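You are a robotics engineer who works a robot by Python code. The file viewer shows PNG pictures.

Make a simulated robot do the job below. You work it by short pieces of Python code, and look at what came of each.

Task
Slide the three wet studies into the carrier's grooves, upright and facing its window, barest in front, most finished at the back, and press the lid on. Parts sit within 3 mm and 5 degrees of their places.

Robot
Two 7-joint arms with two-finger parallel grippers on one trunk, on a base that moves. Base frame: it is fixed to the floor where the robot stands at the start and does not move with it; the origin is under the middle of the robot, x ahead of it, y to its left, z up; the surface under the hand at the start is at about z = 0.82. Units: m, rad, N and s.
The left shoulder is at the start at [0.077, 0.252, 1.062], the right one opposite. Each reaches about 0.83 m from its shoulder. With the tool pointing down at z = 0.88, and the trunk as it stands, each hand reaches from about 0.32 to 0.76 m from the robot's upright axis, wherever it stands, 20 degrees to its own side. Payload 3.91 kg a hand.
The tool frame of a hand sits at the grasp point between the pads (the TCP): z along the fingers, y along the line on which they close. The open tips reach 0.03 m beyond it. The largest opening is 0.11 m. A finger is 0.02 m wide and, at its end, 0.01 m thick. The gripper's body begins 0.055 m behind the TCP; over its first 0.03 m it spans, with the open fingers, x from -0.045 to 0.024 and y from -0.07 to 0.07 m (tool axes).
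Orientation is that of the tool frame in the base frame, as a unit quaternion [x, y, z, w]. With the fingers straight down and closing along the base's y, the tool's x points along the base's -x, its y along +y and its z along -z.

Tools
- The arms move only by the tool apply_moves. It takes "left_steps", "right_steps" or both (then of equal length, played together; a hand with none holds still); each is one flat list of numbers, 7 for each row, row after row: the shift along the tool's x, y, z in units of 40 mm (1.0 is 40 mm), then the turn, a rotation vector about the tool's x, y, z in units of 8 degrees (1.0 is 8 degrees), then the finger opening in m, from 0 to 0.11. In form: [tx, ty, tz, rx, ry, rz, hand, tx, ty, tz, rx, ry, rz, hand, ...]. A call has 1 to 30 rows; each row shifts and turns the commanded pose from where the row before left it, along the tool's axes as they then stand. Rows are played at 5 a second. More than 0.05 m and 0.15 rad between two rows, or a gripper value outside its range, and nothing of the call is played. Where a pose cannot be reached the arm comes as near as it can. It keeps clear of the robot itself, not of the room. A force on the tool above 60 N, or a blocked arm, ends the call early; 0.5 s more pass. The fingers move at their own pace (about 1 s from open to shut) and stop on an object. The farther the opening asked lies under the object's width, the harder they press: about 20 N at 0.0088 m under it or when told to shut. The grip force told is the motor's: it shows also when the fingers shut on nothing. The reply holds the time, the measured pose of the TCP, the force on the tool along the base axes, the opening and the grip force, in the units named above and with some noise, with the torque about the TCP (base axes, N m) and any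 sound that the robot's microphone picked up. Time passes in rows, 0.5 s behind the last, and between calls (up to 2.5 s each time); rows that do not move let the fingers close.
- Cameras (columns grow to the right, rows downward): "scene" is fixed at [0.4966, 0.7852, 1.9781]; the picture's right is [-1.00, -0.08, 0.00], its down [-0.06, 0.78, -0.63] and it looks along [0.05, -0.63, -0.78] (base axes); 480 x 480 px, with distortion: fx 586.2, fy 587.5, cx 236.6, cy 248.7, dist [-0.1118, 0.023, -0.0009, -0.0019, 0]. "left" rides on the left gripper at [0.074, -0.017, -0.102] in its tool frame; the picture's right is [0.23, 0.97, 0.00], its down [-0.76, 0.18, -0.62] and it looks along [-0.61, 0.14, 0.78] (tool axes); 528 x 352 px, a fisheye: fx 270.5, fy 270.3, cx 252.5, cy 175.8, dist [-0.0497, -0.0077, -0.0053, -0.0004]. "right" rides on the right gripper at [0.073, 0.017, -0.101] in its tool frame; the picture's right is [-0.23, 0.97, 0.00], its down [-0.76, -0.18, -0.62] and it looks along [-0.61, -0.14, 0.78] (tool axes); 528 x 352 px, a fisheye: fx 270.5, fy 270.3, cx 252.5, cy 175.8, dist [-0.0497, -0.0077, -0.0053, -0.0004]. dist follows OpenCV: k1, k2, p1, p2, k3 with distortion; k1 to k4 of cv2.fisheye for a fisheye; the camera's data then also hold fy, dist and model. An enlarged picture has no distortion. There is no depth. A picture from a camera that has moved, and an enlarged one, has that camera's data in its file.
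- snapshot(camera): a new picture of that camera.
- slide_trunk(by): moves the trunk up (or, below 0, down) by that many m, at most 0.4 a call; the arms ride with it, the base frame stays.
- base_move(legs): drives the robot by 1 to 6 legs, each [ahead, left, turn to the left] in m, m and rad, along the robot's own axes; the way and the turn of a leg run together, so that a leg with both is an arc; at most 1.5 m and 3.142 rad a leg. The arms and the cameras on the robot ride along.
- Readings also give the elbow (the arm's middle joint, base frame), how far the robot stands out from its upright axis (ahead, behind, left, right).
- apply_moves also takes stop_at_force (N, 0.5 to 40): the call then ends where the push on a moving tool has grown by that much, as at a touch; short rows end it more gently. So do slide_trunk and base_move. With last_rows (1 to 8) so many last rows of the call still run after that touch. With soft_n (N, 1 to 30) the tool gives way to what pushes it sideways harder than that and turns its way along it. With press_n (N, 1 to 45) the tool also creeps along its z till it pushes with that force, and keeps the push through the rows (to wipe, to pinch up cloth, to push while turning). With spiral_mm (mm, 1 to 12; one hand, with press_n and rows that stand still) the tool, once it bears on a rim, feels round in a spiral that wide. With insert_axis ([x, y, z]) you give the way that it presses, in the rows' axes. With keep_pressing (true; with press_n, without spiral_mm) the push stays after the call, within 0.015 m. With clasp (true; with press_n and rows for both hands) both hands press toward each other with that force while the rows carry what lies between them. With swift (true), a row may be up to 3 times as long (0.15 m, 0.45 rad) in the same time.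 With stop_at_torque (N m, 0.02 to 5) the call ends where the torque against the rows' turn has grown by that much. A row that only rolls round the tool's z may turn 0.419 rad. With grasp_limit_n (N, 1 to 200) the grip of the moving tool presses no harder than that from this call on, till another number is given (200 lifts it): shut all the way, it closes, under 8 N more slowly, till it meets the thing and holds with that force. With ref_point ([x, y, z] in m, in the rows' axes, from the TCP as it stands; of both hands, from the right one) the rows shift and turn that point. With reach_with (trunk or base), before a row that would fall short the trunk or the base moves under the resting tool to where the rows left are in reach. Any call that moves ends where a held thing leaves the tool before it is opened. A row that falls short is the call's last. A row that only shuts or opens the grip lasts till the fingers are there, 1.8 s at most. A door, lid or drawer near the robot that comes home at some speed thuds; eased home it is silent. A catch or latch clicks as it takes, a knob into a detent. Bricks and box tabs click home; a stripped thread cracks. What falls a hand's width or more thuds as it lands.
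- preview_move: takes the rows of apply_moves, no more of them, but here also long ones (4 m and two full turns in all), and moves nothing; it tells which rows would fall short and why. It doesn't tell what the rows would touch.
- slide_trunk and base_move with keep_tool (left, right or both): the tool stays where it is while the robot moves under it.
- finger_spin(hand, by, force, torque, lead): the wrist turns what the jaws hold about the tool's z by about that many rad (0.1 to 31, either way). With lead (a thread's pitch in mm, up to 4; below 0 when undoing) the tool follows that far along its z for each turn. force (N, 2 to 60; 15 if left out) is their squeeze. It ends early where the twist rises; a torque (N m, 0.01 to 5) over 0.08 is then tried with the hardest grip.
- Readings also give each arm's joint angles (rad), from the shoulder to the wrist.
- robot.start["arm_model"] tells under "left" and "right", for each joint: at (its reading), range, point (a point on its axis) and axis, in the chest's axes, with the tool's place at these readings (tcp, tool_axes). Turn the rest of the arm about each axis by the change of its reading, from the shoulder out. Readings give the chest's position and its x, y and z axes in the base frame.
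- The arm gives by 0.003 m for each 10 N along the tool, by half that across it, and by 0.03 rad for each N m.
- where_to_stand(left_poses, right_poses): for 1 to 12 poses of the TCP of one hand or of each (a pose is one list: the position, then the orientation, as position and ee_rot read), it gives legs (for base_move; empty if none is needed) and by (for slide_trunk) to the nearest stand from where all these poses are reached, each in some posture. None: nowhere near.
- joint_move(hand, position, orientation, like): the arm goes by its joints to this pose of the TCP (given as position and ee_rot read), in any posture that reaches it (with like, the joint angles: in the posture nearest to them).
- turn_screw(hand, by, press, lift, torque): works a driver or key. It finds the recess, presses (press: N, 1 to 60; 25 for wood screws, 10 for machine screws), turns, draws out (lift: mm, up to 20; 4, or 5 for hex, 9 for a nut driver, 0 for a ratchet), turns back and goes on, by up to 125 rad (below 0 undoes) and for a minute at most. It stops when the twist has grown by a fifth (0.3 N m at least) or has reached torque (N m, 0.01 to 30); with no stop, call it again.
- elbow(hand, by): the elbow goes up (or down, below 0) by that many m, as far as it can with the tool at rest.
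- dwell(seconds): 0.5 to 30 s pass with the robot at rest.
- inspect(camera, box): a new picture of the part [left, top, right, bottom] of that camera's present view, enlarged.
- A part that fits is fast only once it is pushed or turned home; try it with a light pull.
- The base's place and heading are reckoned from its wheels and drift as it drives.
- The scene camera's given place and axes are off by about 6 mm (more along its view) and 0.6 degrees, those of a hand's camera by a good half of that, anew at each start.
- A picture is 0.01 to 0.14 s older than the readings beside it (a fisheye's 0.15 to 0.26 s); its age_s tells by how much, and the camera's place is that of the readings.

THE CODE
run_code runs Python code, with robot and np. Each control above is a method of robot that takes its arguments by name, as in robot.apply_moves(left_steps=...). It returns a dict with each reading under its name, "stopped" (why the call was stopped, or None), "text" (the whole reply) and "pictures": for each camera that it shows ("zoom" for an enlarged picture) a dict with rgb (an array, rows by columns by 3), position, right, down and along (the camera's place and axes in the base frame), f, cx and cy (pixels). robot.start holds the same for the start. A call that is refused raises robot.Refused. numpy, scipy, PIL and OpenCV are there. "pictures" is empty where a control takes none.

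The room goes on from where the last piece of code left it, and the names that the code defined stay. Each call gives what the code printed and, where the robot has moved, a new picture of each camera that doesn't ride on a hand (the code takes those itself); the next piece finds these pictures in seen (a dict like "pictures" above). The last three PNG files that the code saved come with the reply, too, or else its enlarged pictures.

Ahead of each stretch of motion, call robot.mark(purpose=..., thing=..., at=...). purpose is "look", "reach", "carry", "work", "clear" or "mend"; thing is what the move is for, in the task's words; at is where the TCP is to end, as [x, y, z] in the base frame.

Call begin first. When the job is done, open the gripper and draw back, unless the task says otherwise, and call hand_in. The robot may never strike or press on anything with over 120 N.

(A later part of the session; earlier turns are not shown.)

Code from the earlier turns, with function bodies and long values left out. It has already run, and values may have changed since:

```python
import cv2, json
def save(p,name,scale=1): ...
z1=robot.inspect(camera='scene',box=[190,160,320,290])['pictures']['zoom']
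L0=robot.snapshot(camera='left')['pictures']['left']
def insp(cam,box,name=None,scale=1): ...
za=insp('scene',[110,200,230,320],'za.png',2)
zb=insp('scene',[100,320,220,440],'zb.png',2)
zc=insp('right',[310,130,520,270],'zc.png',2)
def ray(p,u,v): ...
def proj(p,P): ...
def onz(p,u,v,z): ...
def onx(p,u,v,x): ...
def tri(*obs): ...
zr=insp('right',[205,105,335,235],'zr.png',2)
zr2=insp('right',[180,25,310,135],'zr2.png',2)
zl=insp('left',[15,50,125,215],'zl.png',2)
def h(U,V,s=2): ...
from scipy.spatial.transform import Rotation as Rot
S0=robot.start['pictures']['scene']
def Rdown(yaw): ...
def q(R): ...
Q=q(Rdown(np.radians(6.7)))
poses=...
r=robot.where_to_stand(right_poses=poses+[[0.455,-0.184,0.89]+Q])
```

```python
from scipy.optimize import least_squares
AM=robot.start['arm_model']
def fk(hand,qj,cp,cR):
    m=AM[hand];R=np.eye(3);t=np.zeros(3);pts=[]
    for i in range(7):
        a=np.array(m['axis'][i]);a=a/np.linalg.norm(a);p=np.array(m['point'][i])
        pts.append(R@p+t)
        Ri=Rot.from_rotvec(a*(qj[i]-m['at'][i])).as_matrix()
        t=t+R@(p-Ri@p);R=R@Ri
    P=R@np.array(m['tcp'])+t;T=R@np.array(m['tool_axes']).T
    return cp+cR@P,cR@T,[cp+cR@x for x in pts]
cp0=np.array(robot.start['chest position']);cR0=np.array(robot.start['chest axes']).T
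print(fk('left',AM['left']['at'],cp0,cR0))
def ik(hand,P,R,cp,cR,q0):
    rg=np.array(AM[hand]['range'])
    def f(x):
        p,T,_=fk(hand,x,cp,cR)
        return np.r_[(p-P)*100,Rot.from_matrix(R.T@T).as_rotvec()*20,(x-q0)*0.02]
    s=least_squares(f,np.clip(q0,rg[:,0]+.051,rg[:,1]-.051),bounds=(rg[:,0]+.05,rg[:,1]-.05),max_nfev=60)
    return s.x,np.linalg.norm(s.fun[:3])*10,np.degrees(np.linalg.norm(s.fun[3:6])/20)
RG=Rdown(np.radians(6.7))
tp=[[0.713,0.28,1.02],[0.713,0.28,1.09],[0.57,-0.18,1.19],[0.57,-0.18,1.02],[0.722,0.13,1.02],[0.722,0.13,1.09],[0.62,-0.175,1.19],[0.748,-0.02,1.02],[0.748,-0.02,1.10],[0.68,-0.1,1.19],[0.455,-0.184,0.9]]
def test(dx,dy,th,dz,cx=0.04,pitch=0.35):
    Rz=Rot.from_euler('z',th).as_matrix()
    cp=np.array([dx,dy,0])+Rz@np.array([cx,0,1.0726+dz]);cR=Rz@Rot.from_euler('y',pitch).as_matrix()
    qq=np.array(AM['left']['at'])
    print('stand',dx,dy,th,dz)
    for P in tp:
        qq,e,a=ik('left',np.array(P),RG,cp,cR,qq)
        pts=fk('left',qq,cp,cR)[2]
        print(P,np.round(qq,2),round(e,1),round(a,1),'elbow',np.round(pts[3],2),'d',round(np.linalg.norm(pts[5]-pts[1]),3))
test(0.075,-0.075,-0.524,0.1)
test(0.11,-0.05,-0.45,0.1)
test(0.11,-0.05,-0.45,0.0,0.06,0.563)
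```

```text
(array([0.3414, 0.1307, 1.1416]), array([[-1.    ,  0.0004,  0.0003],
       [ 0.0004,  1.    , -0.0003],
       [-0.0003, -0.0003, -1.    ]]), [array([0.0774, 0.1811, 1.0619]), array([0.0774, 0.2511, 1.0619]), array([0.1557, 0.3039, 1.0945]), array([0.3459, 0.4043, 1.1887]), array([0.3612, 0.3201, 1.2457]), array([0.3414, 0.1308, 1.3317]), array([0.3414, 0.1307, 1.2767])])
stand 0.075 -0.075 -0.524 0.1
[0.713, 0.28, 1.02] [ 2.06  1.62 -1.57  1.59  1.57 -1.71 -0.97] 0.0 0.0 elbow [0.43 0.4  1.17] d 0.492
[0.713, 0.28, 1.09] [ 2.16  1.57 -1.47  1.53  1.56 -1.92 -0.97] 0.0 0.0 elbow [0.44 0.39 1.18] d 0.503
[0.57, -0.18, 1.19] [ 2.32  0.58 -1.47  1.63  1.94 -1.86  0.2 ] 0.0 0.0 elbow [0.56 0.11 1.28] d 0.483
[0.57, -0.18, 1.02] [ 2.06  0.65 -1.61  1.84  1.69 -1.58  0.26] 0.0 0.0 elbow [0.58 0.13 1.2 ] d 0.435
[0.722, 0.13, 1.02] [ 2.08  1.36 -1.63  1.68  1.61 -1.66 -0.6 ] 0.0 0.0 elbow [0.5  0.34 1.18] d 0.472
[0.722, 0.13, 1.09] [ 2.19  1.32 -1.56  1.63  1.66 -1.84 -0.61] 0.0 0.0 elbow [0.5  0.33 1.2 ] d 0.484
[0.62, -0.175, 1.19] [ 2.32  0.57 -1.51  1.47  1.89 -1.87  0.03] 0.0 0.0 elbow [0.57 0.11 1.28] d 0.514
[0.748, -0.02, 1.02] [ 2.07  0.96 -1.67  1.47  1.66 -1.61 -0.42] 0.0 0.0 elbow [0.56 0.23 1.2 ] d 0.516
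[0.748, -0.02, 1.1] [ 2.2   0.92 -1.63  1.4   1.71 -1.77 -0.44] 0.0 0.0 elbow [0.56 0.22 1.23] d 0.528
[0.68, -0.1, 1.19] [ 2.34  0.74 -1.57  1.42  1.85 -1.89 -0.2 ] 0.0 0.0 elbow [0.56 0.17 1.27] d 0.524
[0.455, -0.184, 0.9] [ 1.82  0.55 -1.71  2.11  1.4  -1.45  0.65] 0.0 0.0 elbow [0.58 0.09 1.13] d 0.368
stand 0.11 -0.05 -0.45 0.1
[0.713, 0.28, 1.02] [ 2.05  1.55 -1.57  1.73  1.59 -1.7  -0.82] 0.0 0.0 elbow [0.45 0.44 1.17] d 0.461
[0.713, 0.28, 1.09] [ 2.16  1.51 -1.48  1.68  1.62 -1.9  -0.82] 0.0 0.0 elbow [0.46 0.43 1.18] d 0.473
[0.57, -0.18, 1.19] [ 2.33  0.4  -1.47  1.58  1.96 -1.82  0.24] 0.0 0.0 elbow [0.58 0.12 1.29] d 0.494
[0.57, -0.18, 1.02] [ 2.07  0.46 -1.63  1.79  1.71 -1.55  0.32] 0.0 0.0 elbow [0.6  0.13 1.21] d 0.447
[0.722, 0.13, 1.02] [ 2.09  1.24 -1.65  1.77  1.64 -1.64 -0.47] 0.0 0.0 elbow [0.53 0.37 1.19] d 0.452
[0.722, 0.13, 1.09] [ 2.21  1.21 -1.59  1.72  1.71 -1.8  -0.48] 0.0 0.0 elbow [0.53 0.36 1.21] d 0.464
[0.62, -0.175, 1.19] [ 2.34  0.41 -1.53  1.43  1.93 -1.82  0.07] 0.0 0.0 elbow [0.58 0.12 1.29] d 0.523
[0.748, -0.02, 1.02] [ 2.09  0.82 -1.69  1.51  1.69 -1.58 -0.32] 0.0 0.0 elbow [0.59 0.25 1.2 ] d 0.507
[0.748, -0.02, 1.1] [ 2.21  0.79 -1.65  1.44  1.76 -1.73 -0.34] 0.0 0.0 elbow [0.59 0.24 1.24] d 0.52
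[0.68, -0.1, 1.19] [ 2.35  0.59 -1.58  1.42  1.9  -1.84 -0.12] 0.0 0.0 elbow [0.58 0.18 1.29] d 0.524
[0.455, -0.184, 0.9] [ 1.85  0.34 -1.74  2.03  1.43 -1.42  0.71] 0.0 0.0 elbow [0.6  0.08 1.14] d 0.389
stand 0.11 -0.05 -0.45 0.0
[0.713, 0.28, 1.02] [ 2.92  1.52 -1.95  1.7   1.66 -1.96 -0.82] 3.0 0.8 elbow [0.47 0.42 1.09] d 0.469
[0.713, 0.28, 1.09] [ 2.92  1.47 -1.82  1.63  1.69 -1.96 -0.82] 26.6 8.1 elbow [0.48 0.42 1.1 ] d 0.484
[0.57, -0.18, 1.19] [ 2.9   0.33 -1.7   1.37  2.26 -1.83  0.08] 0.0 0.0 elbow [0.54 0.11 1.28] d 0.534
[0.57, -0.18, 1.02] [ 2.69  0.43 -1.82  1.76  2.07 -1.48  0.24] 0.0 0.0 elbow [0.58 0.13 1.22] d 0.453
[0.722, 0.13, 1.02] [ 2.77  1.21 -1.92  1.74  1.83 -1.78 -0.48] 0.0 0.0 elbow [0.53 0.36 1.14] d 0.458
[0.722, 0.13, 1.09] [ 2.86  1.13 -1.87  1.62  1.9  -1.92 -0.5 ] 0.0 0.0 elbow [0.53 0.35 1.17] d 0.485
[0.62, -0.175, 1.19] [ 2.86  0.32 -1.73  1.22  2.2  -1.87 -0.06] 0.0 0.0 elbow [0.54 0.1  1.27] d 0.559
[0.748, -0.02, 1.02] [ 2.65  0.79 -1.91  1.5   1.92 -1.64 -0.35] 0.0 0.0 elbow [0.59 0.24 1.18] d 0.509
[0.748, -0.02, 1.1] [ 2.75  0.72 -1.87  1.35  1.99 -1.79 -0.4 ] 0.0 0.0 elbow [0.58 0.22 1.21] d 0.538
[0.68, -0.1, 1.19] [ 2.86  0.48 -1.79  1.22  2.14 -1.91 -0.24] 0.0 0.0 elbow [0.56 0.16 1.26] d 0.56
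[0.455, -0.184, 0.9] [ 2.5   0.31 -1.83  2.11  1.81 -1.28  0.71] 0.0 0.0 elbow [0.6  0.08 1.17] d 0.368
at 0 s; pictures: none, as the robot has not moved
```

```python
RGr=Rdown(np.radians(6.7+180))
def testr(dx,dy,th,dz,cx=0.04,pitch=0.35):
    Rz=Rot.from_euler('z',th).as_matrix()
    cp=np.array([dx,dy,0])+Rz@np.array([cx,0,1.0726+dz]);cR=Rz@Rot.from_euler('y',pitch).as_matrix()
    qq=np.array(AM['right']['at'])
    print('stand',dx,dy,th,dz)
    for P in tp:
        qq,e,a=ik('right',np.array(P),RGr,cp,cR,qq)
        pts=fk('right',qq,cp,cR)[2]
        print(P,np.round(qq,2),round(e,1),round(a,1),'elbow',np.round(pts[3],2),'d',round(np.linalg.norm(pts[5]-pts[1]),3))
testr(0.09,0.25,0.3,0.1)
testr(0.08,0.22,0.45,0.1)
# emulate base stands with the planner
def to_stand(P,R,dx,dy,th):
    Rz=Rot.from_euler('z',th).as_matrix()
    return (Rz.T@(np.array(P)-[dx,dy,0])).tolist()+q(Rz.T@R)
for st in [(0.09,0.25,0.3),(0.08,0.22,0.45),(0.1,0.25,0.4),(0.07,0.25,0.5)]:
    print(st,robot.where_to_stand(right_poses=[to_stand(P,RGr,*st) for P in tp])['text'])
# fan, table legs
print('fan cage', [ (lambda o,d:o+d*(-0.475-o[1])/d[1])(*ray(S0,198,v)) for v in (52,)])
print('table corner', onz(L0,*h(893,168),.82), onz(L0,*h(78,97),.82))
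print('leg feet',onz(L0,*h(645,65),0),onz(L0,*h(340,38),0))
```

```text
stand 0.09 0.25 0.3 0.1
[0.713, 0.28, 1.02] [ 2.41  0.43 -2.18  1.75 -1.57  1.06 -2.95] 43.9 27.2 elbow [0.53 0.   1.3 ] d 0.458
[0.713, 0.28, 1.09] [ 2.26  0.51 -1.76  1.68 -1.57  1.46 -2.95] 53.8 29.2 elbow [ 0.54 -0.02  1.26] d 0.472
[0.57, -0.18, 1.19] [ 2.92  1.48 -1.94  2.23 -1.28  1.96 -2.95] 145.0 47.2 elbow [ 0.36 -0.28  1.21] d 0.336
[0.57, -0.18, 1.02] [ 2.78  1.39 -2.52  2.43 -1.86  1.79 -2.95] 122.9 45.0 elbow [ 0.38 -0.26  1.21] d 0.282
[0.722, 0.13, 1.02] [ 2.63  0.64 -2.52  1.98 -1.72  0.92 -2.95] 50.3 31.1 elbow [ 0.49 -0.08  1.33] d 0.401
[0.722, 0.13, 1.09] [ 2.78  0.64 -2.52  2.01 -1.62  0.97 -2.95] 57.6 35.3 elbow [ 0.47 -0.09  1.36] d 0.395
[0.62, -0.175, 1.19] [ 2.92  1.4  -2.02  2.14 -1.38  1.96 -2.95] 136.6 52.3 elbow [ 0.37 -0.27  1.23] d 0.361
[0.748, -0.02, 1.02] [ 2.61  0.95 -2.52  2.   -1.96  1.11 -2.95] 73.4 42.0 elbow [ 0.47 -0.17  1.28] d 0.398
[0.748, -0.02, 1.1] [ 2.79  0.94 -2.52  2.02 -1.82  1.2  -2.95] 82.6 46.3 elbow [ 0.44 -0.17  1.31] d 0.392
[0.68, -0.1, 1.19] [ 2.39  1.25 -1.51  2.   -1.43  1.96 -2.95] 121.0 49.2 elbow [ 0.43 -0.23  1.23] d 0.398
[0.455, -0.184, 0.9] [-0.1   2.52 -0.91  2.28 -2.81 -0.12 -2.76] 3.7 1.3 elbow [ 0.41 -0.14  1.39] d 0.324
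stand 0.08 0.22 0.45 0.1
[0.713, 0.28, 1.02] [ 2.37  0.59 -2.12  1.76 -1.57  1.19 -2.95] 41.3 24.8 elbow [ 0.56 -0.01  1.28] d 0.455
[0.713, 0.28, 1.09] [ 2.21  0.64 -1.68  1.69 -1.57  1.57 -2.95] 50.8 26.3 elbow [ 0.57 -0.02  1.24] d 0.47
[0.57, -0.18, 1.19] [ 1.14  1.79 -0.18  2.31 -1.22  1.96 -2.95] 134.7 45.6 elbow [ 0.36 -0.29  1.23] d 0.315
[0.57, -0.18, 1.02] [ 0.09  2.52 -1.04  1.92 -2.81 -0.65 -2.65] 47.9 15.6 elbow [ 0.41 -0.14  1.41] d 0.416
[0.722, 0.13, 1.02] [-0.24  2.52 -0.13  1.84 -2.81 -0.41 -2.06] 39.1 33.1 elbow [ 0.48 -0.08  1.37] d 0.436
[0.722, 0.13, 1.09] [-0.11  2.52 -0.16  1.79 -2.81 -0.59 -2.  ] 42.0 38.1 elbow [ 0.46 -0.1   1.39] d 0.448
[0.62, -0.175, 1.19] [-0.16  2.52 -0.98  0.95 -2.81 -1.78 -2.35] 80.7 23.7 elbow [ 0.46 -0.11  1.38] d 0.597
[0.748, -0.02, 1.02] [-0.28  2.52 -0.42  1.52 -2.81 -0.79 -2.19] 34.0 24.2 elbow [ 0.49 -0.09  1.36] d 0.506
[0.748, -0.02, 1.1] [-0.24  2.52 -0.44  1.3  -2.81 -1.14 -2.11] 44.3 29.4 elbow [ 0.48 -0.09  1.37] d 0.546
[0.68, -0.1, 1.19] [-0.45  2.52 -0.69  0.54 -2.81 -1.96 -2.07] 90.0 21.2 elbow [ 0.52 -0.08  1.33] d 0.633
[0.455, -0.184, 0.9] [ 0.02  2.48 -1.1   2.35 -2.81 -0.07 -2.77] 0.0 0.0 elbow [ 0.42 -0.14  1.39] d 0.303
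(0.09, 0.25, 0.3) legs: [[0.075, 0.0, 0.0]]
by: 0.0
(0.08, 0.22, 0.45) legs: [[0.075, 0.0, 0.0]]
by: 0.0
(0.1, 0.25, 0.4) legs: [[0.075, 0.0, 0.0]]
by: 0.0
(0.07, 0.25, 0.5) legs: [[0.075, 0.0, 0.0]]
by: 0.0
fan cage [array([ 0.6907, -0.475 ,  1.1697])]
table corner [0.2796 0.5157 0.82  ] [ 0.3733 -0.3008  0.82  ]
leg feet [0.3409 0.4619 0.    ] [ 0.4243 -0.2351  0.    ]
at 0 s; pictures: scene
```

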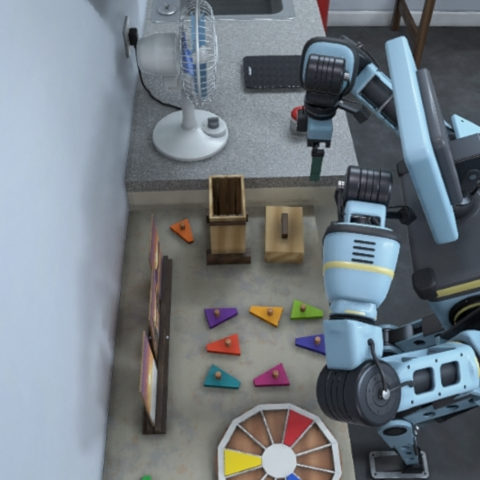

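```python
RGr=RG
def testr(dx,dy,th,dz,cx=0.04,pitch=0.35):
    Rz=Rot.from_euler('z',th).as_matrix()
    cp=np.array([dx,dy,0])+Rz@np.array([cx,0,1.0726+dz]);cR=Rz@Rot.from_euler('y',pitch).as_matrix()
    qq=np.array(AM['right']['at']);qq[6]=-0.5
    print('stand',dx,dy,th,dz)
    for P in tp:
        qq,e,a=ik('right',np.array(P),RGr,cp,cR,qq)
        pts=fk('right',qq,cp,cR)[2]
        print(P,np.round(qq,2),round(e,1),round(a,1),'elbow',np.round(pts[3],2),'d',round(np.linalg.norm(pts[5]-pts[1]),3))
testr(0.09,0.25,0.3,0.1)
testr(0.08,0.20,0.35,0.12,0.03,0.3)
testr(0.08,0.20,0.35,0.0,0.06,0.563)
for st in [(0.09,0.25,0.3),(0.08,0.20,0.35),(0.08,0.22,0.45),(0.1,0.25,0.4),(0.07,0.25,0.5)]:
    print(st,robot.where_to_stand(right_poses=[to_stand(P,RGr,*st) for P in tp])['text'])
```

```text
stand 0.09 0.25 0.3 0.1
[0.713, 0.28, 1.02] [ 2.03  0.42 -1.63  1.24 -1.47  1.59 -0.57] 0.0 0.0 elbow [0.55 0.02 1.2 ] d 0.556
[0.713, 0.28, 1.09] [ 2.14  0.39 -1.59  1.18 -1.41  1.71 -0.59] 0.0 0.0 elbow [0.55 0.02 1.23] d 0.566
[0.57, -0.18, 1.19] [ 0.79  1.83 -0.    1.74 -1.24  1.96 -1.21] 0.0 0.0 elbow [ 0.31 -0.28  1.26] d 0.459
[0.57, -0.18, 1.02] [ 0.87  1.94 -0.65  1.95 -1.31  1.36 -1.24] 0.0 0.0 elbow [ 0.29 -0.29  1.27] d 0.408
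[0.722, 0.13, 1.02] [ 1.67  0.73 -1.03  1.48 -1.81  1.91 -0.73] 0.0 0.0 elbow [ 0.53 -0.09  1.11] d 0.514
[0.722, 0.13, 1.09] [ 1.88  0.73 -1.15  1.42 -1.67  1.96 -0.72] 0.0 0.0 elbow [ 0.53 -0.09  1.17] d 0.525
[0.62, -0.175, 1.19] [ 2.92  1.42 -2.08  1.58 -1.42  1.96 -1.23] 24.9 5.0 elbow [ 0.37 -0.27  1.22] d 0.494
[0.748, -0.02, 1.02] [ 2.36  1.   -2.11  1.38 -1.31  1.46 -1.08] 0.0 0.0 elbow [ 0.48 -0.17  1.24] d 0.531
[0.748, -0.02, 1.1] [ 2.48  0.96 -2.07  1.31 -1.27  1.62 -1.11] 0.0 0.0 elbow [ 0.48 -0.16  1.27] d 0.544
[0.68, -0.1, 1.19] [ 2.73  1.17 -2.02  1.43 -1.31  1.91 -1.15] 0.0 0.0 elbow [ 0.42 -0.22  1.27] d 0.523
[0.455, -0.184, 0.9] [ 2.38  2.19 -2.09  2.27 -1.85  1.64 -1.24] 0.0 0.0 elbow [ 0.17 -0.29  1.08] d 0.324
stand 0.08 0.2 0.35 0.12
[0.713, 0.28, 1.02] [ 1.96  0.31 -1.66  1.05 -1.47  1.56 -0.6 ] 0.0 0.0 elbow [0.54 0.02 1.21] d 0.584
[0.713, 0.28, 1.09] [ 2.06  0.29 -1.62  1.   -1.42  1.67 -0.63] 0.0 0.0 elbow [0.54 0.03 1.25] d 0.591
[0.57, -0.18, 1.19] [ 0.7   1.8   0.01  1.84 -1.24  1.91 -1.06] 0.0 0.0 elbow [ 0.32 -0.33  1.27] d 0.437
[0.57, -0.18, 1.02] [ 0.74  1.9  -0.6   2.02 -1.36  1.32 -1.08] 0.0 0.0 elbow [ 0.31 -0.33  1.28] d 0.392
[0.722, 0.13, 1.02] [ 1.59  0.65 -1.03  1.38 -1.87  1.88 -0.72] 0.0 0.0 elbow [ 0.53 -0.1   1.12] d 0.532
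[0.722, 0.13, 1.09] [ 1.76  0.65 -1.08  1.34 -1.77  1.96 -0.71] 0.0 0.0 elbow [ 0.54 -0.09  1.17] d 0.539
[0.62, -0.175, 1.19] [ 2.92  1.4  -2.18  1.66 -1.37  1.96 -1.09] 9.2 1.5 elbow [ 0.38 -0.31  1.25] d 0.477
[0.748, -0.02, 1.02] [ 2.28  0.94 -2.16  1.36 -1.28  1.39 -1.01] 0.0 0.0 elbow [ 0.49 -0.19  1.26] d 0.536
[0.748, -0.02, 1.1] [ 2.4   0.91 -2.12  1.3  -1.23  1.55 -1.04] 0.0 0.0 elbow [ 0.49 -0.18  1.29] d 0.545
[0.68, -0.1, 1.19] [ 2.68  1.15 -2.08  1.49 -1.28  1.83 -1.05] 0.0 0.0 elbow [ 0.43 -0.25  1.29] d 0.512
[0.455, -0.184, 0.9] [ 2.3   2.12 -2.19  2.33 -1.9   1.55 -1.05] 0.0 0.0 elbow [ 0.19 -0.34  1.11] d 0.308
stand 0.08 0.2 0.35 0.0
[0.713, 0.28, 1.02] [ 2.38  0.34 -1.53  1.11 -1.42  1.78 -0.54] 0.0 0.0 elbow [0.56 0.02 1.14] d 0.576
[0.713, 0.28, 1.09] [ 2.48  0.27 -1.5   0.94 -1.38  1.9  -0.62] 0.0 0.0 elbow [0.55 0.04 1.18] d 0.597
[0.57, -0.18, 1.19] [ 0.86  2.15  0.13  1.6  -0.96  1.96 -1.24] 0.0 0.0 elbow [ 0.31 -0.28  1.25] d 0.49
[0.57, -0.18, 1.02] [ 1.18  2.01 -0.44  1.99 -1.16  1.62 -1.14] 0.0 0.0 elbow [ 0.29 -0.32  1.18] d 0.401
[0.722, 0.13, 1.02] [-0.31  2.52  0.88  1.42 -0.99  1.45 -0.78] 0.0 0.0 elbow [ 0.51 -0.1   1.23] d 0.525
[0.722, 0.13, 1.09] [-0.33  2.52  1.1   1.28 -1.05  1.69 -0.78] 0.0 0.0 elbow [ 0.52 -0.09  1.23] d 0.549
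[0.62, -0.175, 1.19] [ 0.6   2.14  0.33  1.43 -1.02  1.96 -1.28] 0.0 0.0 elbow [ 0.35 -0.26  1.25] d 0.523
[0.748, -0.02, 1.02] [-0.09  2.37  0.49  1.39 -0.9   1.4  -1.13] 0.0 0.0 elbow [ 0.48 -0.16  1.24] d 0.531
[0.748, -0.02, 1.1] [-0.03  2.43  0.53  1.23 -0.84  1.59 -1.2 ] 0.0 0.0 elbow [ 0.47 -0.15  1.27] d 0.558
[0.68, -0.1, 1.19] [ 0.28  2.32  0.46  1.27 -0.89  1.83 -1.26] 0.0 0.0 elbow [ 0.4  -0.2   1.28] d 0.551
[0.455, -0.184, 0.9] [ 1.06  2.44 -0.98  2.43 -1.2   0.87 -1.24] 0.0 0.0 elbow [ 0.22 -0.26  1.28] d 0.279
(0.09, 0.25, 0.3) legs: [[0.075, 0.0, 0.0]]
by: 0.0
(0.08, 0.2, 0.35) legs: [[0.075, 0.0, 0.0]]
by: 0.1
(0.08, 0.22, 0.45) legs: [[0.075, 0.0, 0.0]]
by: 0.0
(0.1, 0.25, 0.4) legs: [[0.075, 0.0, 0.0]]
by: 0.0
(0.07, 0.25, 0.5) legs: [[0.075, 0.0, 0.0]]
by: 0.0
at 0 s; pictures: scene
```

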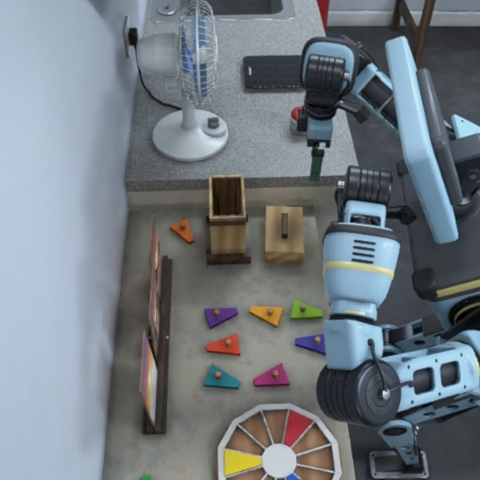

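```python
zs=insp('scene',[188,160,268,240],'zs.png',2)
zr3=insp('right',[280,150,340,225],'zr3.png',2)
zr4=insp('right',[205,175,280,240],'zr4.png',2)
for z in (zs,zr3,zr4): print(z['f'],z['cx'],z['cy'],z['rgb'].shape)
```

```text
3509.7 291.3 531.6 (480, 480, 3)
1806.4 -137.1 180.5 (528, 528, 3)
1845.5 335.7 39.8 (528, 528, 3)
at 0 s; pictures: zs.png, zr3.png, zr4.png
```

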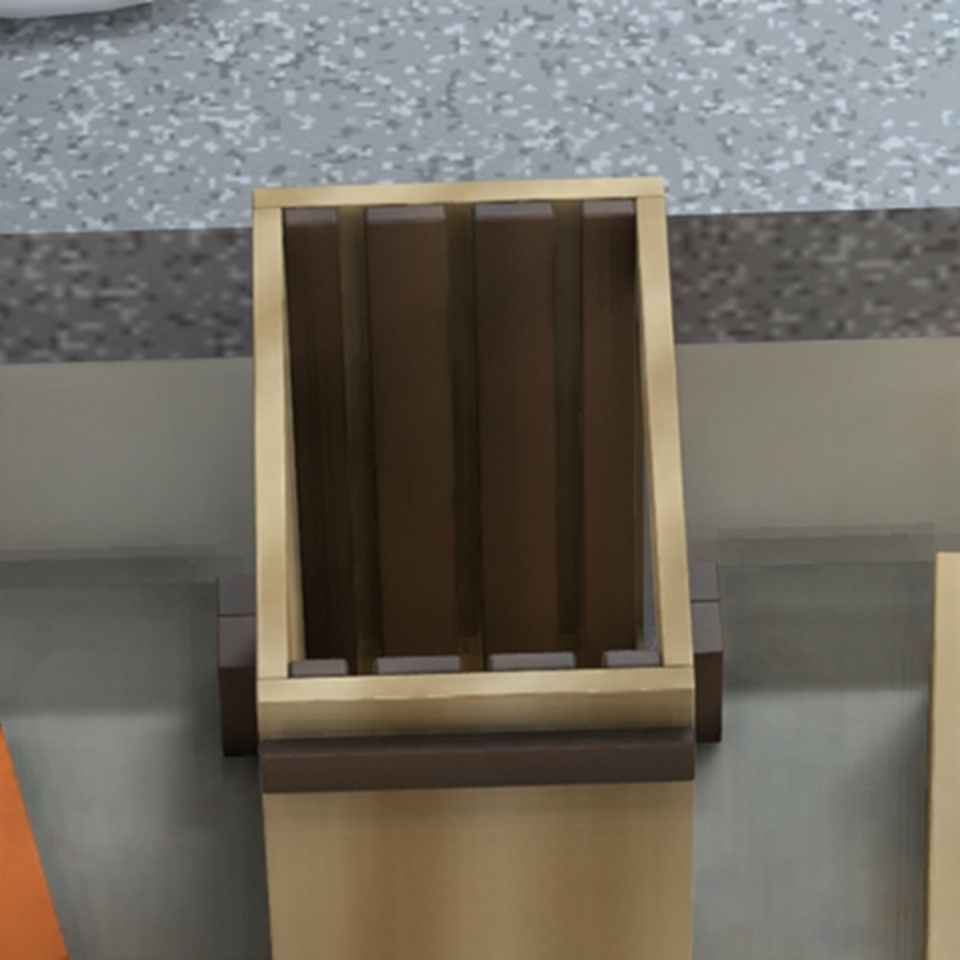

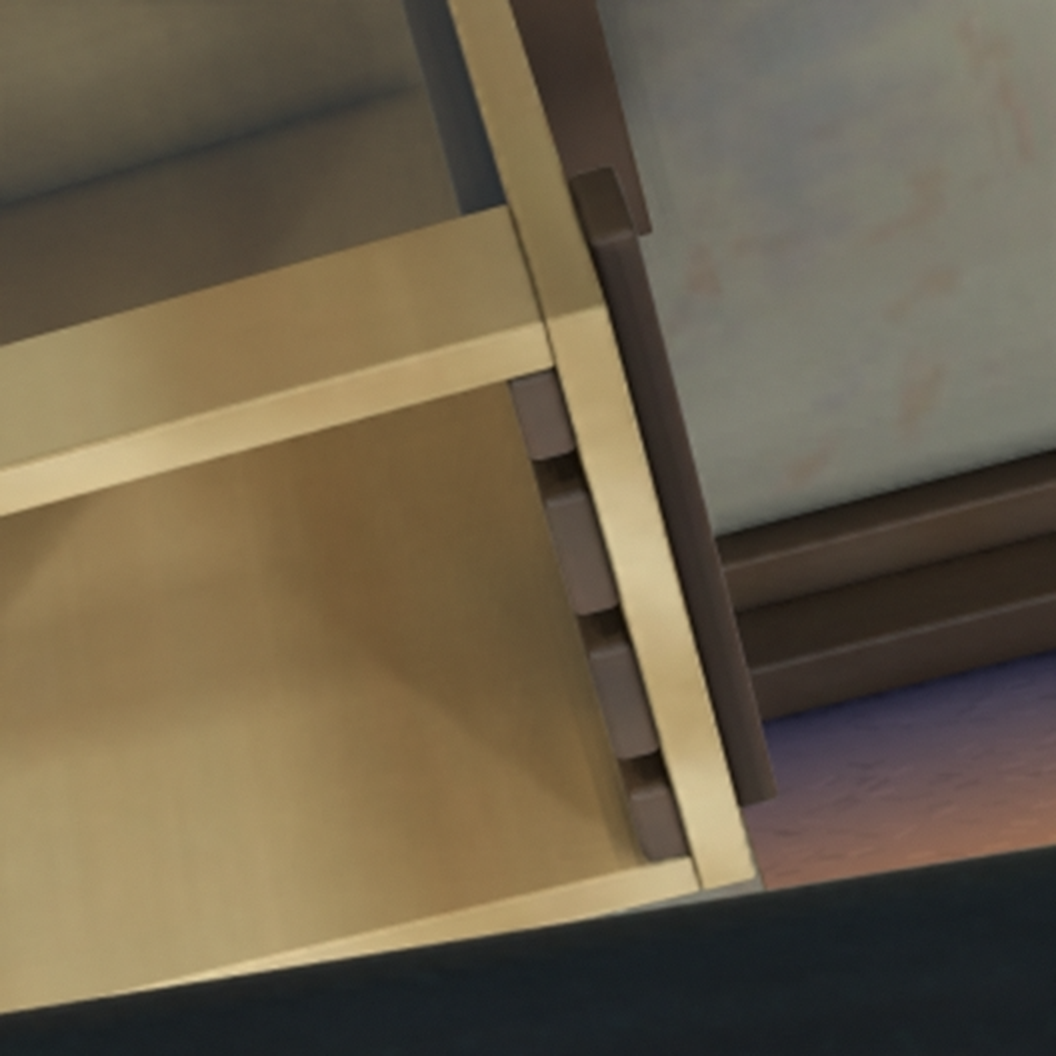

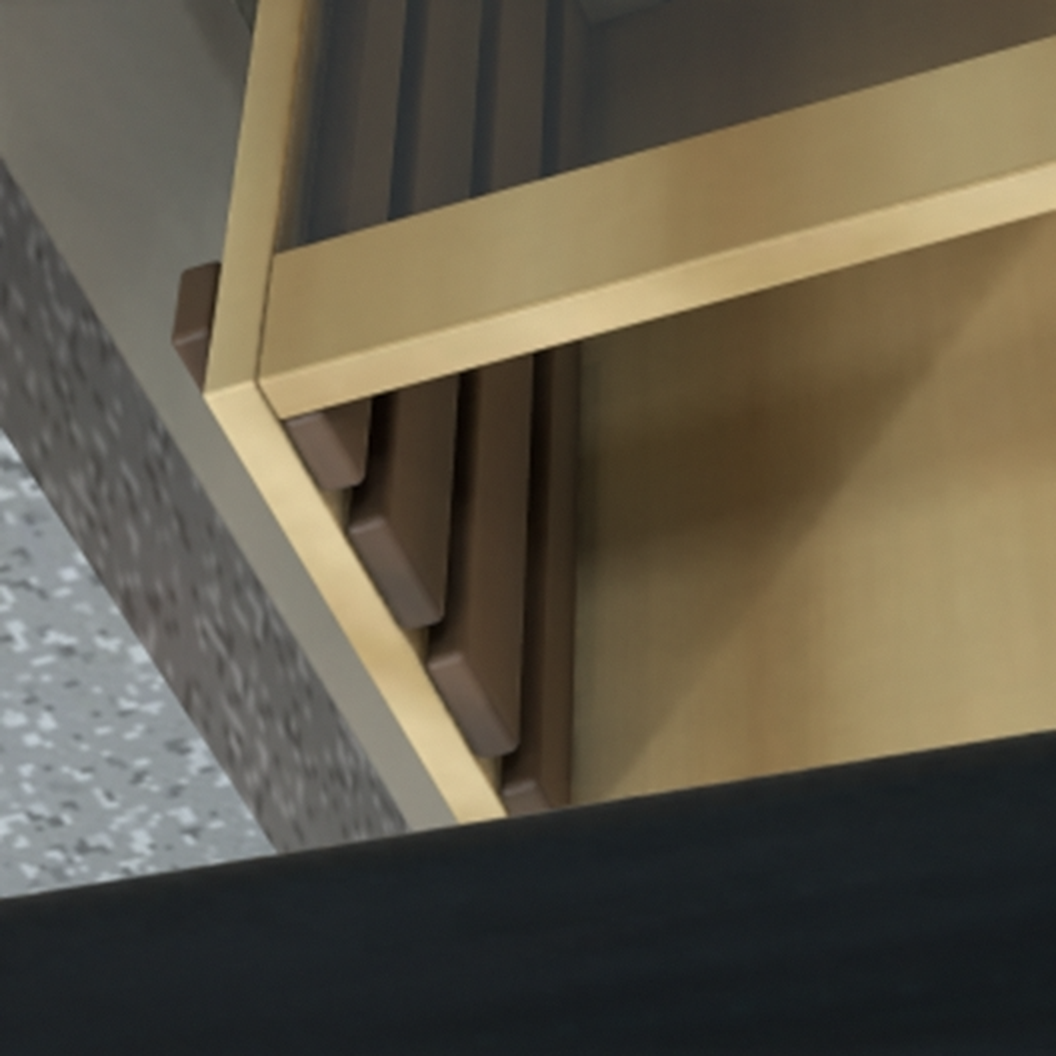

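```python
ZR=0.980
c={n:onz(zs,*h(*uv),ZR) for n,uv in dict(bR=(254,188),fR=(664,177),fL=(694,688),bL=(258,702),ibR=(283,208),ifR=(636,198),ifL=(662,665),ibL=(288,677)).items()}
for n in c: print(n,c[n])
C0=(c['bR']+c['fR']+c['fL']+c['bL'])/4
ey=(c['fL']+c['bL']-c['fR']-c['bR']);ey/=np.linalg.norm(ey);ex=np.array([ey[1],-ey[0],0])
print(C0,np.degrees(np.arctan2(ex[1],ex[0])))
loc=lambda P:np.array([(P-C0)@ex,(P-C0)@ey])*1000
for n in c: print(n,loc(c[n]).round(1))
for uv in [(337,210),(367,209),(444,207),(475,206),(552,204),(583,203)]: print('far',loc(onz(zs,*h(*uv),ZR-.002)).round(1))
for uv in [(347,660),(376,659),(461,657),(490,656),(575,653),(604,652)]: print('near',loc(onz(zs,*h(*uv),ZR-.002)).round(1))
# study thickness, width
print(np.linalg.norm(onz(zb,*h(321,567),1.0)-onz(zb,*h(335,568),1.0)),np.linalg.norm(onz(za,*h(310,468),1.0)-onz(za,*h(323,468),1.0)))
print('ledge',tri((zs,*h(694,745)),(zr3,*h(636,235))),tri((zs,*h(694,688)),(zr3,*h(604,305))))
print('feet',onz(z1,62,386,.82),onz(z1,223,382,.82))
```

```text
bR [ 0.6439 -0.238   0.98  ]
fR [ 0.5612 -0.2477  0.98  ]
fL [ 0.5456 -0.1092  0.98  ]
bL [ 0.6282 -0.0992  0.98  ]
ibR [ 0.6375 -0.2327  0.98  ]
ifR [ 0.5665 -0.2412  0.98  ]
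ifL [ 0.5521 -0.1146  0.98  ]
ibL [ 0.6231 -0.106   0.98  ]
[ 0.5947 -0.1735  0.98  ] 6.458344498358904
bR [ 41.6 -69.6]
fR [-41.6 -70. ]
fL [-41.6  69.4]
bL [41.6 70.2]
ibR [ 35.8 -63.6]
ifR [-35.7 -64.1]
ifL [-35.7  63.3]
ibL [35.8 64. ]
far [ 24.9 -64.7]
far [ 18.8 -64.8]
far [  3.2 -64.9]
far [ -3.1 -64.9]
far [-18.7 -65. ]
far [-25.  -65.1]
near [24.5 58.2]
near [19.  58.1]
near [ 2.6 58.1]
near [-2.9 58.1]
near [-19.2  57.8]
near [-24.8  57.8]
0.003243335143113061 0.00345392378336015
ledge (array([ 0.5465, -0.1065,  0.9686]), [1.8, 1.8]) (array([ 0.5466, -0.1117,  0.9787]), [1.3, 1.3])
feet [ 0.6393 -0.0877  0.82  ] [ 0.5312 -0.0996  0.82  ]
at 0 s; pictures: none, as the robot has not moved
```

```python
robot.mark(purpose='reach',thing='barest study',at=[0.71,0.28,1.015])
r=robot.slide_trunk(by=0.12);print(r['text'])
L1=robot.snapshot(camera='left')['pictures']['left']; R1=robot.snapshot(camera='right')['pictures']['right']
save(L1,'l.png',2); save(R1,'r.png',2)
```

```text
clock: 2.0
left_position: [0.3425, 0.1312, 1.2612]
left_ee_rot: [0.001, 1.0, 0.0, 0.0]
left_force: [-0.1, -0.8, -0.2]
left_wrist_torque: [-0.02, 0.01, 0.02]
left_gripper_width: 0.1101
left_gripper_force: 0.0
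left_joint angles: [2.302, 0.552, -1.122, 1.943, 2.143, -2.011, 1.593]
left_elbow: [0.3245, 0.4034, 1.3059]
right_position: [0.4012, -0.1628, 1.2664]
right_ee_rot: [-0.001, 1.0, -0.001, 0.0]
right_force: [0.1, 0.5, 1.0]
right_wrist_torque: [0.01, -0.02, -0.01]
right_gripper_width: 0.1098
right_gripper_force: 0.1
right_joint angles: [2.353, 0.613, -1.257, 1.773, -1.084, 2.011, -1.815]
right_elbow: [0.3097, -0.4205, 1.3131]
trunk travel left (down, up): [-0.445, 0.069]
robot x, y, heading: [-0.002, 0.0013, -0.003]
stands out: [0.446, 0.28, 0.476, 0.493]
chest position: [0.0304, -0.0006, 1.194]
chest axes: [[0.9326, 0.0, -0.361], [0.0, 1.0, 0.0], [0.361, 0.0, 0.9326]]
at 2 s; pictures: scene, l.png, r.png
```

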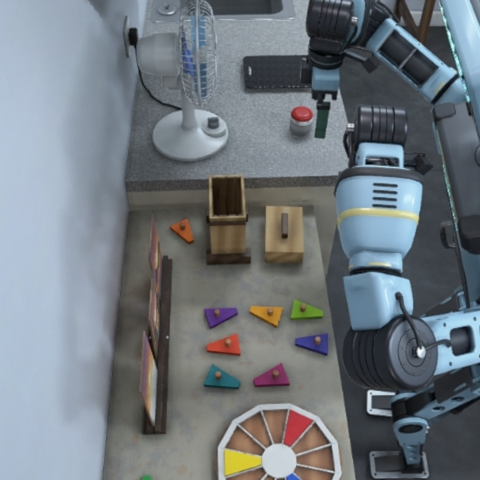

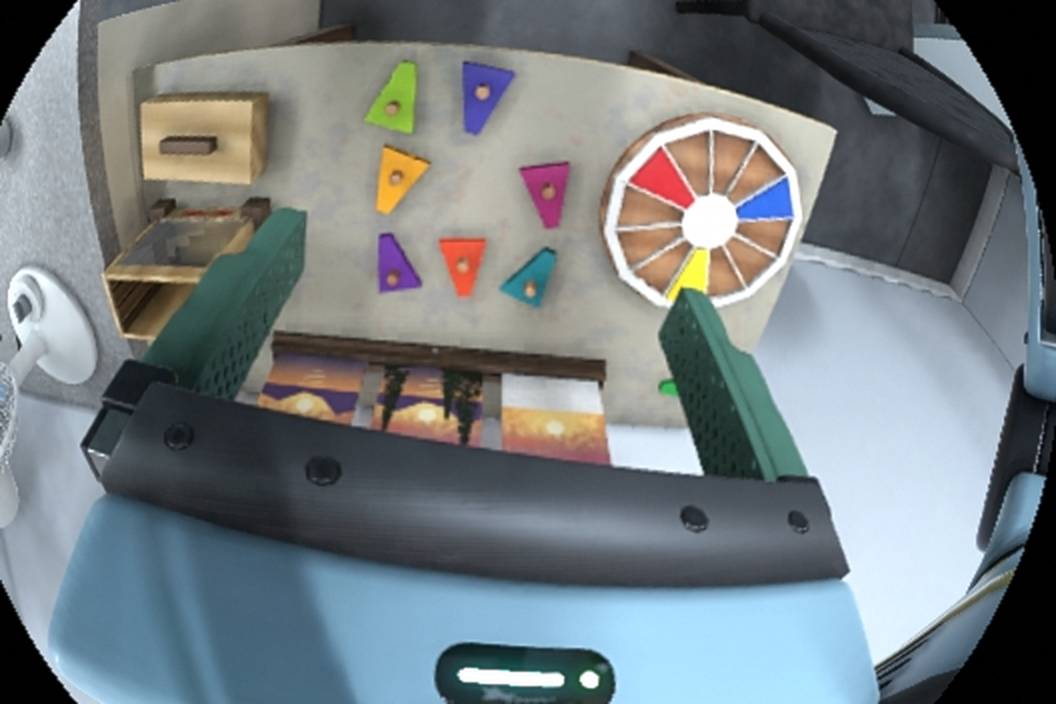

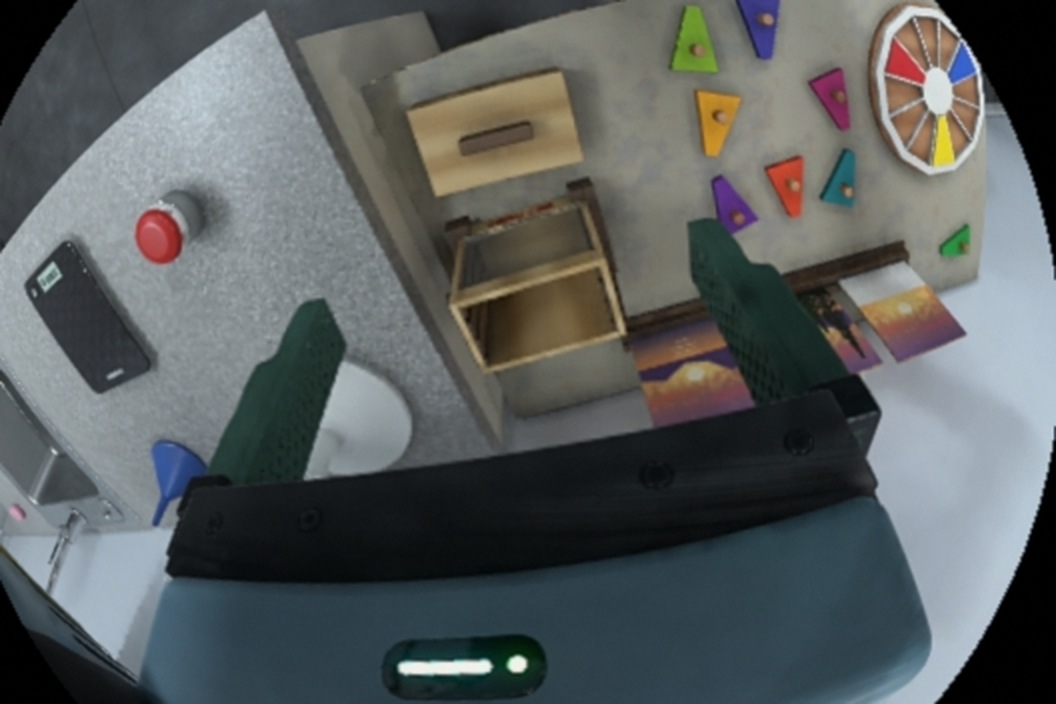

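```python
zl1=insp('left',[120,140,320,260],'zl1.png',2)
zr1=insp('right',[215,80,325,195],'zr1.png',2)
zr1b=insp('right',[400,110,495,195],'zr1b.png',2)
zr1c=insp('right',[195,20,305,110])
cur=r
def pose(rd,hand='right'): return np.array(rd[hand+'_position']),Rot.from_quat(rd[hand+'_ee_rot']).as_matrix()
def rows_from(P0,R0,wps):
    out=[];P,R=np.array(P0,float),R0
    for (P1,R1,g) in wps:
        t=R.T@(np.array(P1)-P)/0.04; w=Rot.from_matrix(R.T@R1).as_rotvec()/np.radians(8)
        out+= [float(x) for x in t]+[float(x) for x in w]+[float(g)];P,R=np.array(P1,float),R1
    return out
def prev_stand(dx,dy,th,pts):
    Rz=Rot.from_euler('z',th).as_matrix()
    w=[(Rz.T@(np.array(P)-[dx,dy,0]),Rz.T@RG,0.05) for P in pts]
    print((dx,dy,th),robot.preview_move(right_steps=rows_from(*pose(cur),w))['text'])
route=[[0.71,0.28,1.08],[0.71,0.28,1.01],[0.71,0.28,1.08],[0.62,0.1,1.16],[0.573,-0.176,1.2],[0.573,-0.176,1.01],[0.573,-0.176,1.07],[0.748,-0.02,1.07],[0.748,-0.02,1.01],[0.748,-0.02,1.08],[0.68,-0.08,1.2],[0.595,-0.174,1.2],[0.595,-0.174,1.01],[0.595,-0.174,1.07],[0.722,0.13,1.07],[0.722,0.13,1.01],[0.722,0.13,1.08],[0.617,-0.171,1.2],[0.617,-0.171,1.01],[0.617,-0.171,1.07],[0.455,-0.184,1.05],[0.455,-0.184,0.89],[0.455,-0.184,1.08],[0.595,-0.174,1.08],[0.595,-0.174,1.03]]
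for st in [(0.09,0.25,0.3),(0.10,0.20,0.35),(0.11,0.22,0.35),(0.12,0.22,0.25)]: prev_stand(*st,route)
```

```text
(0.09, 0.25, 0.3) right hand would fall short: row 5, 6, 12, 13, 18 (row 5: joint 1, 6 at its end (1 is at the shoulder); short by 0.071 m and 0.0 rad; another posture of the arm reaches the last pose; with reach_with the robot looks for a place from which the rows are in reach)
(0.1, 0.2, 0.35) right hand would fall short: row 5, 6, 12, 13, 18 (row 5: joint 1, 6 at its end (1 is at the shoulder); short by 0.069 m and 0.0 rad; another posture of the arm reaches the last pose; with reach_with the robot looks for a place from which the rows are in reach)
(0.11, 0.22, 0.35) right hand would fall short: row 5, 6, 12, 13, 18, 19 (row 5: joint 1, 6 at its end (1 is at the shoulder); short by 0.091 m and 0.0 rad; another posture of the arm reaches the last pose; with reach_with the robot looks for a place from which the rows are in reach)
(0.12, 0.22, 0.25) right hand would fall short: row 5, 6, 12 (row 5: joint 1, 6 at its end (1 is at the shoulder); short by 0.037 m and 0.0 rad; another posture of the arm reaches the last pose; with reach_with the robot looks for a place from which the rows are in reach)
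at 2 s; pictures: scene, zl1.png, zr1.png, zr1b.png
```

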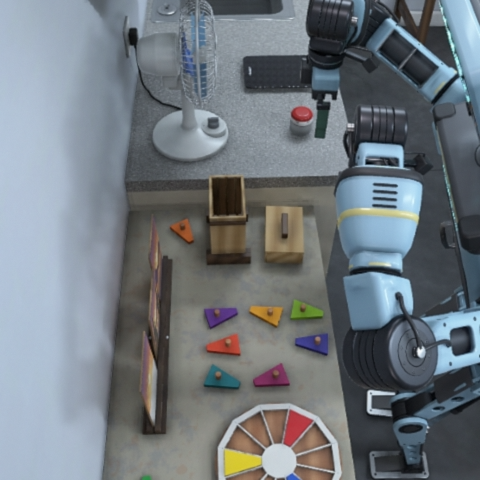

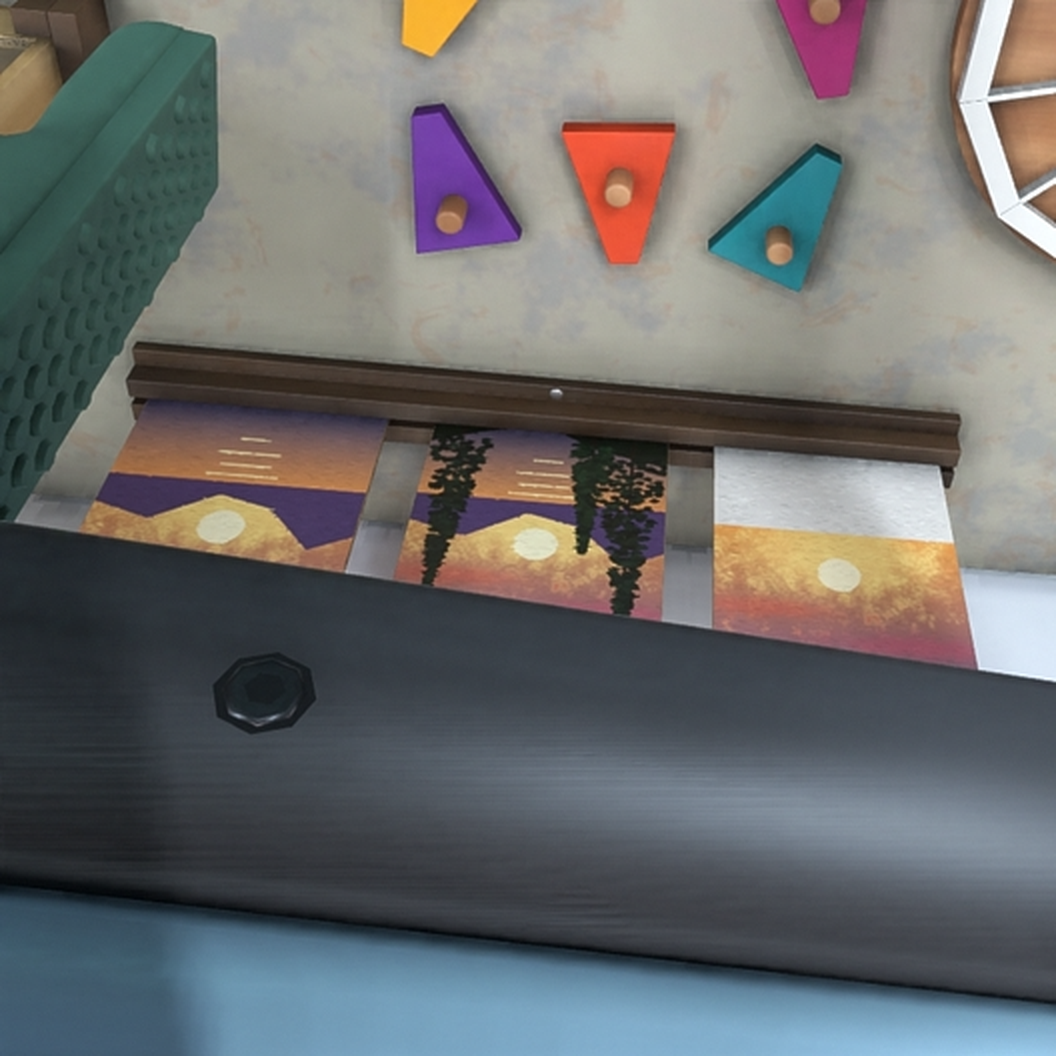

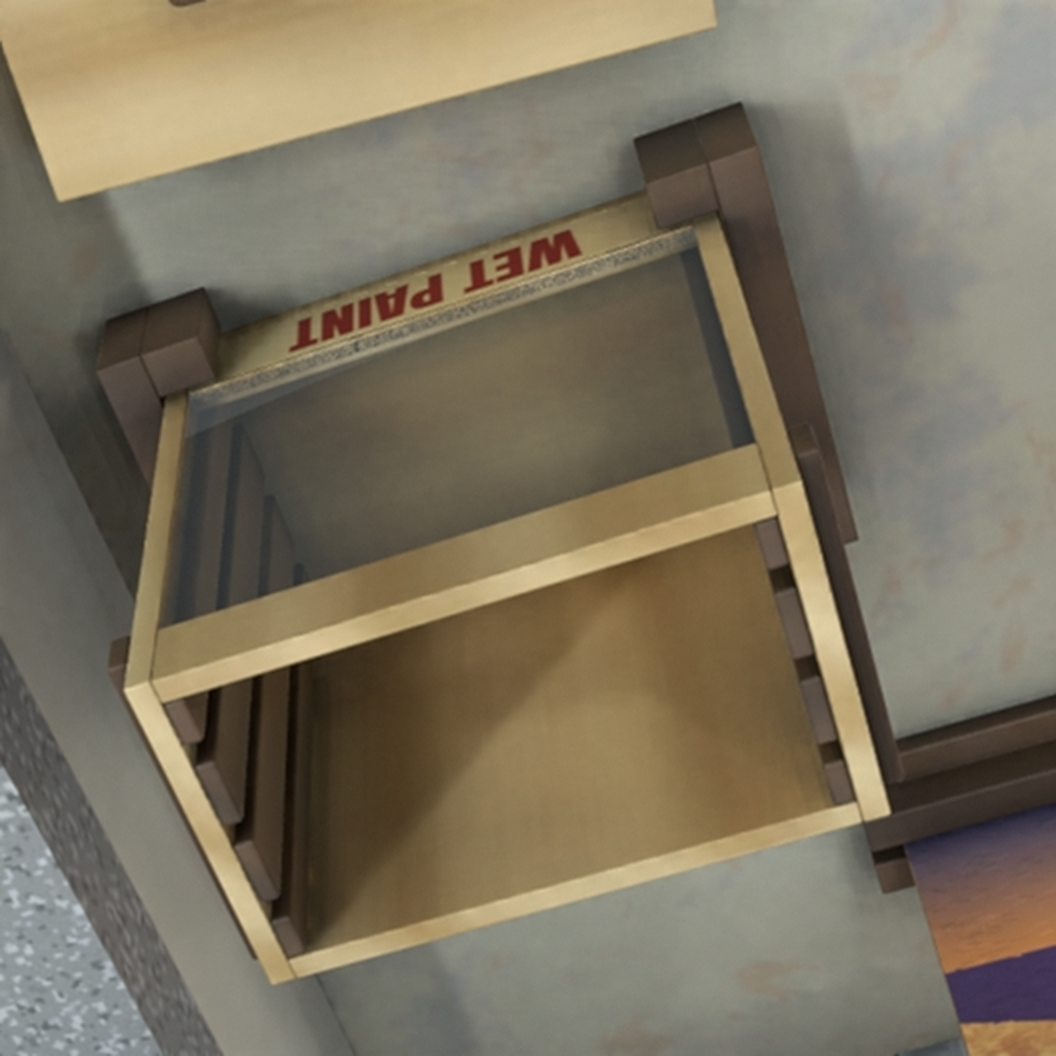

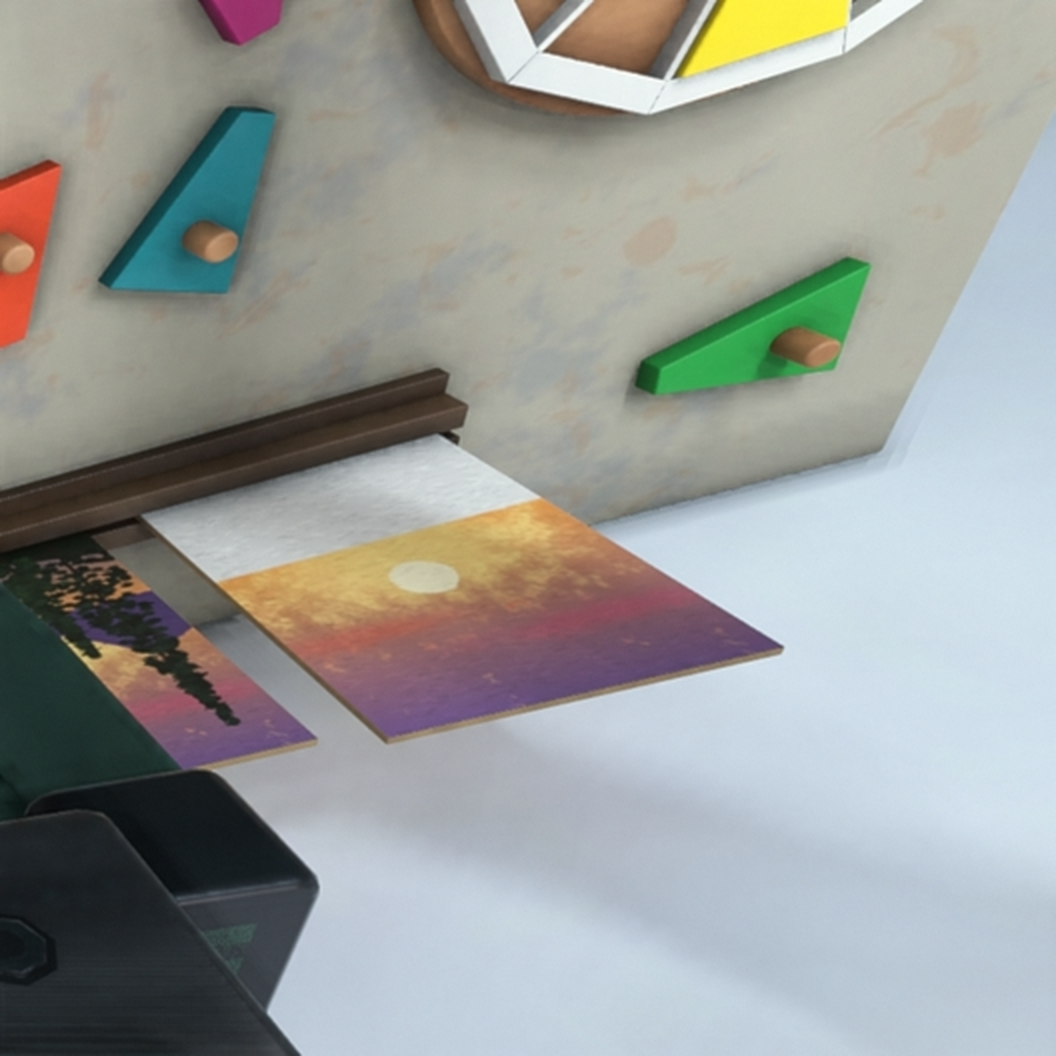

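```python
def prev_stand(dx,dy,th,pts):
    Rz=Rot.from_euler('z',th).as_matrix()
    w=[(Rz.T@(np.array(P)-[dx,dy,0]),Rz.T@RG,0.05) for P in pts]
    print((dx,dy,th),robot.preview_move(right_steps=rows_from(*pose(cur),w))['text'][:150])
for dx in (0.10,0.13):
  for dy,th in [(0.12,0.2),(0.12,0.35),(0.17,0.1),(0.17,0.2),(0.22,0.0),(0.22,0.12),(0.27,0.0),(0.27,0.12),(0.32,0.0),(0.32,-0.12)]:
    prev_stand(dx,dy,th,route)
```

```text
(0.1, 0.12, 0.2) right hand would fall short: row 1, 2, 3 (row 1: the arm would meet the robot's body; short by 0.019 m and 0.087 rad; another posture of the arm reach
(0.1, 0.12, 0.35) right hand would fall short: row 21, 22, 23 (row 21: joint 4 at its end (1 is at the shoulder); short by 0.019 m and 0.0 rad; another posture of the a
(0.1, 0.17, 0.1) right hand would fall short: row 1, 2, 3 (row 1: the arm would meet the robot's body; short by 0.016 m and 0.07 rad; another posture of the arm reache
(0.1, 0.17, 0.2) every row is in reach
(0.1, 0.22, 0.0) right hand would fall short: row 1, 2, 3 (row 1: the arm would meet the robot's body; short by 0.019 m and 0.087 rad; another posture of the arm reach
(0.1, 0.22, 0.12) every row is in reach
(0.1, 0.27, 0.0) every row is in reach
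(0.1, 0.27, 0.12) every row is in reach
(0.1, 0.32, 0.0) every row is in reach
(0.1, 0.32, -0.12) every row is in reach
(0.13, 0.12, 0.2) right hand would fall short: row 21, 22, 23 (row 21: joint 4 at its end (1 is at the shoulder); short by 0.019 m and 0.0 rad; another posture of the a
(0.13, 0.12, 0.35) right hand would fall short: row 5, 12, 21, 22, 23 (row 5: joint 1, 6 at its end (1 is at the shoulder); short by 0.018 m and 0.0 rad; another posture
(0.13, 0.17, 0.1) every row is in reach
(0.13, 0.17, 0.2) right hand would fall short: row 22, 23 (row 22: joint 4 at its end (1 is at the shoulder); short by 0.15 m and 0.0 rad; another posture of the arm re
(0.13, 0.22, 0.0) every row is in reach
(0.13, 0.22, 0.12) every row is in reach
(0.13, 0.27, 0.0) every row is in reach
(0.13, 0.27, 0.12) every row is in reach
(0.13, 0.32, 0.0) every row is in reach
(0.13, 0.32, -0.12) every row is in reach
at 2 s; pictures: scene
```

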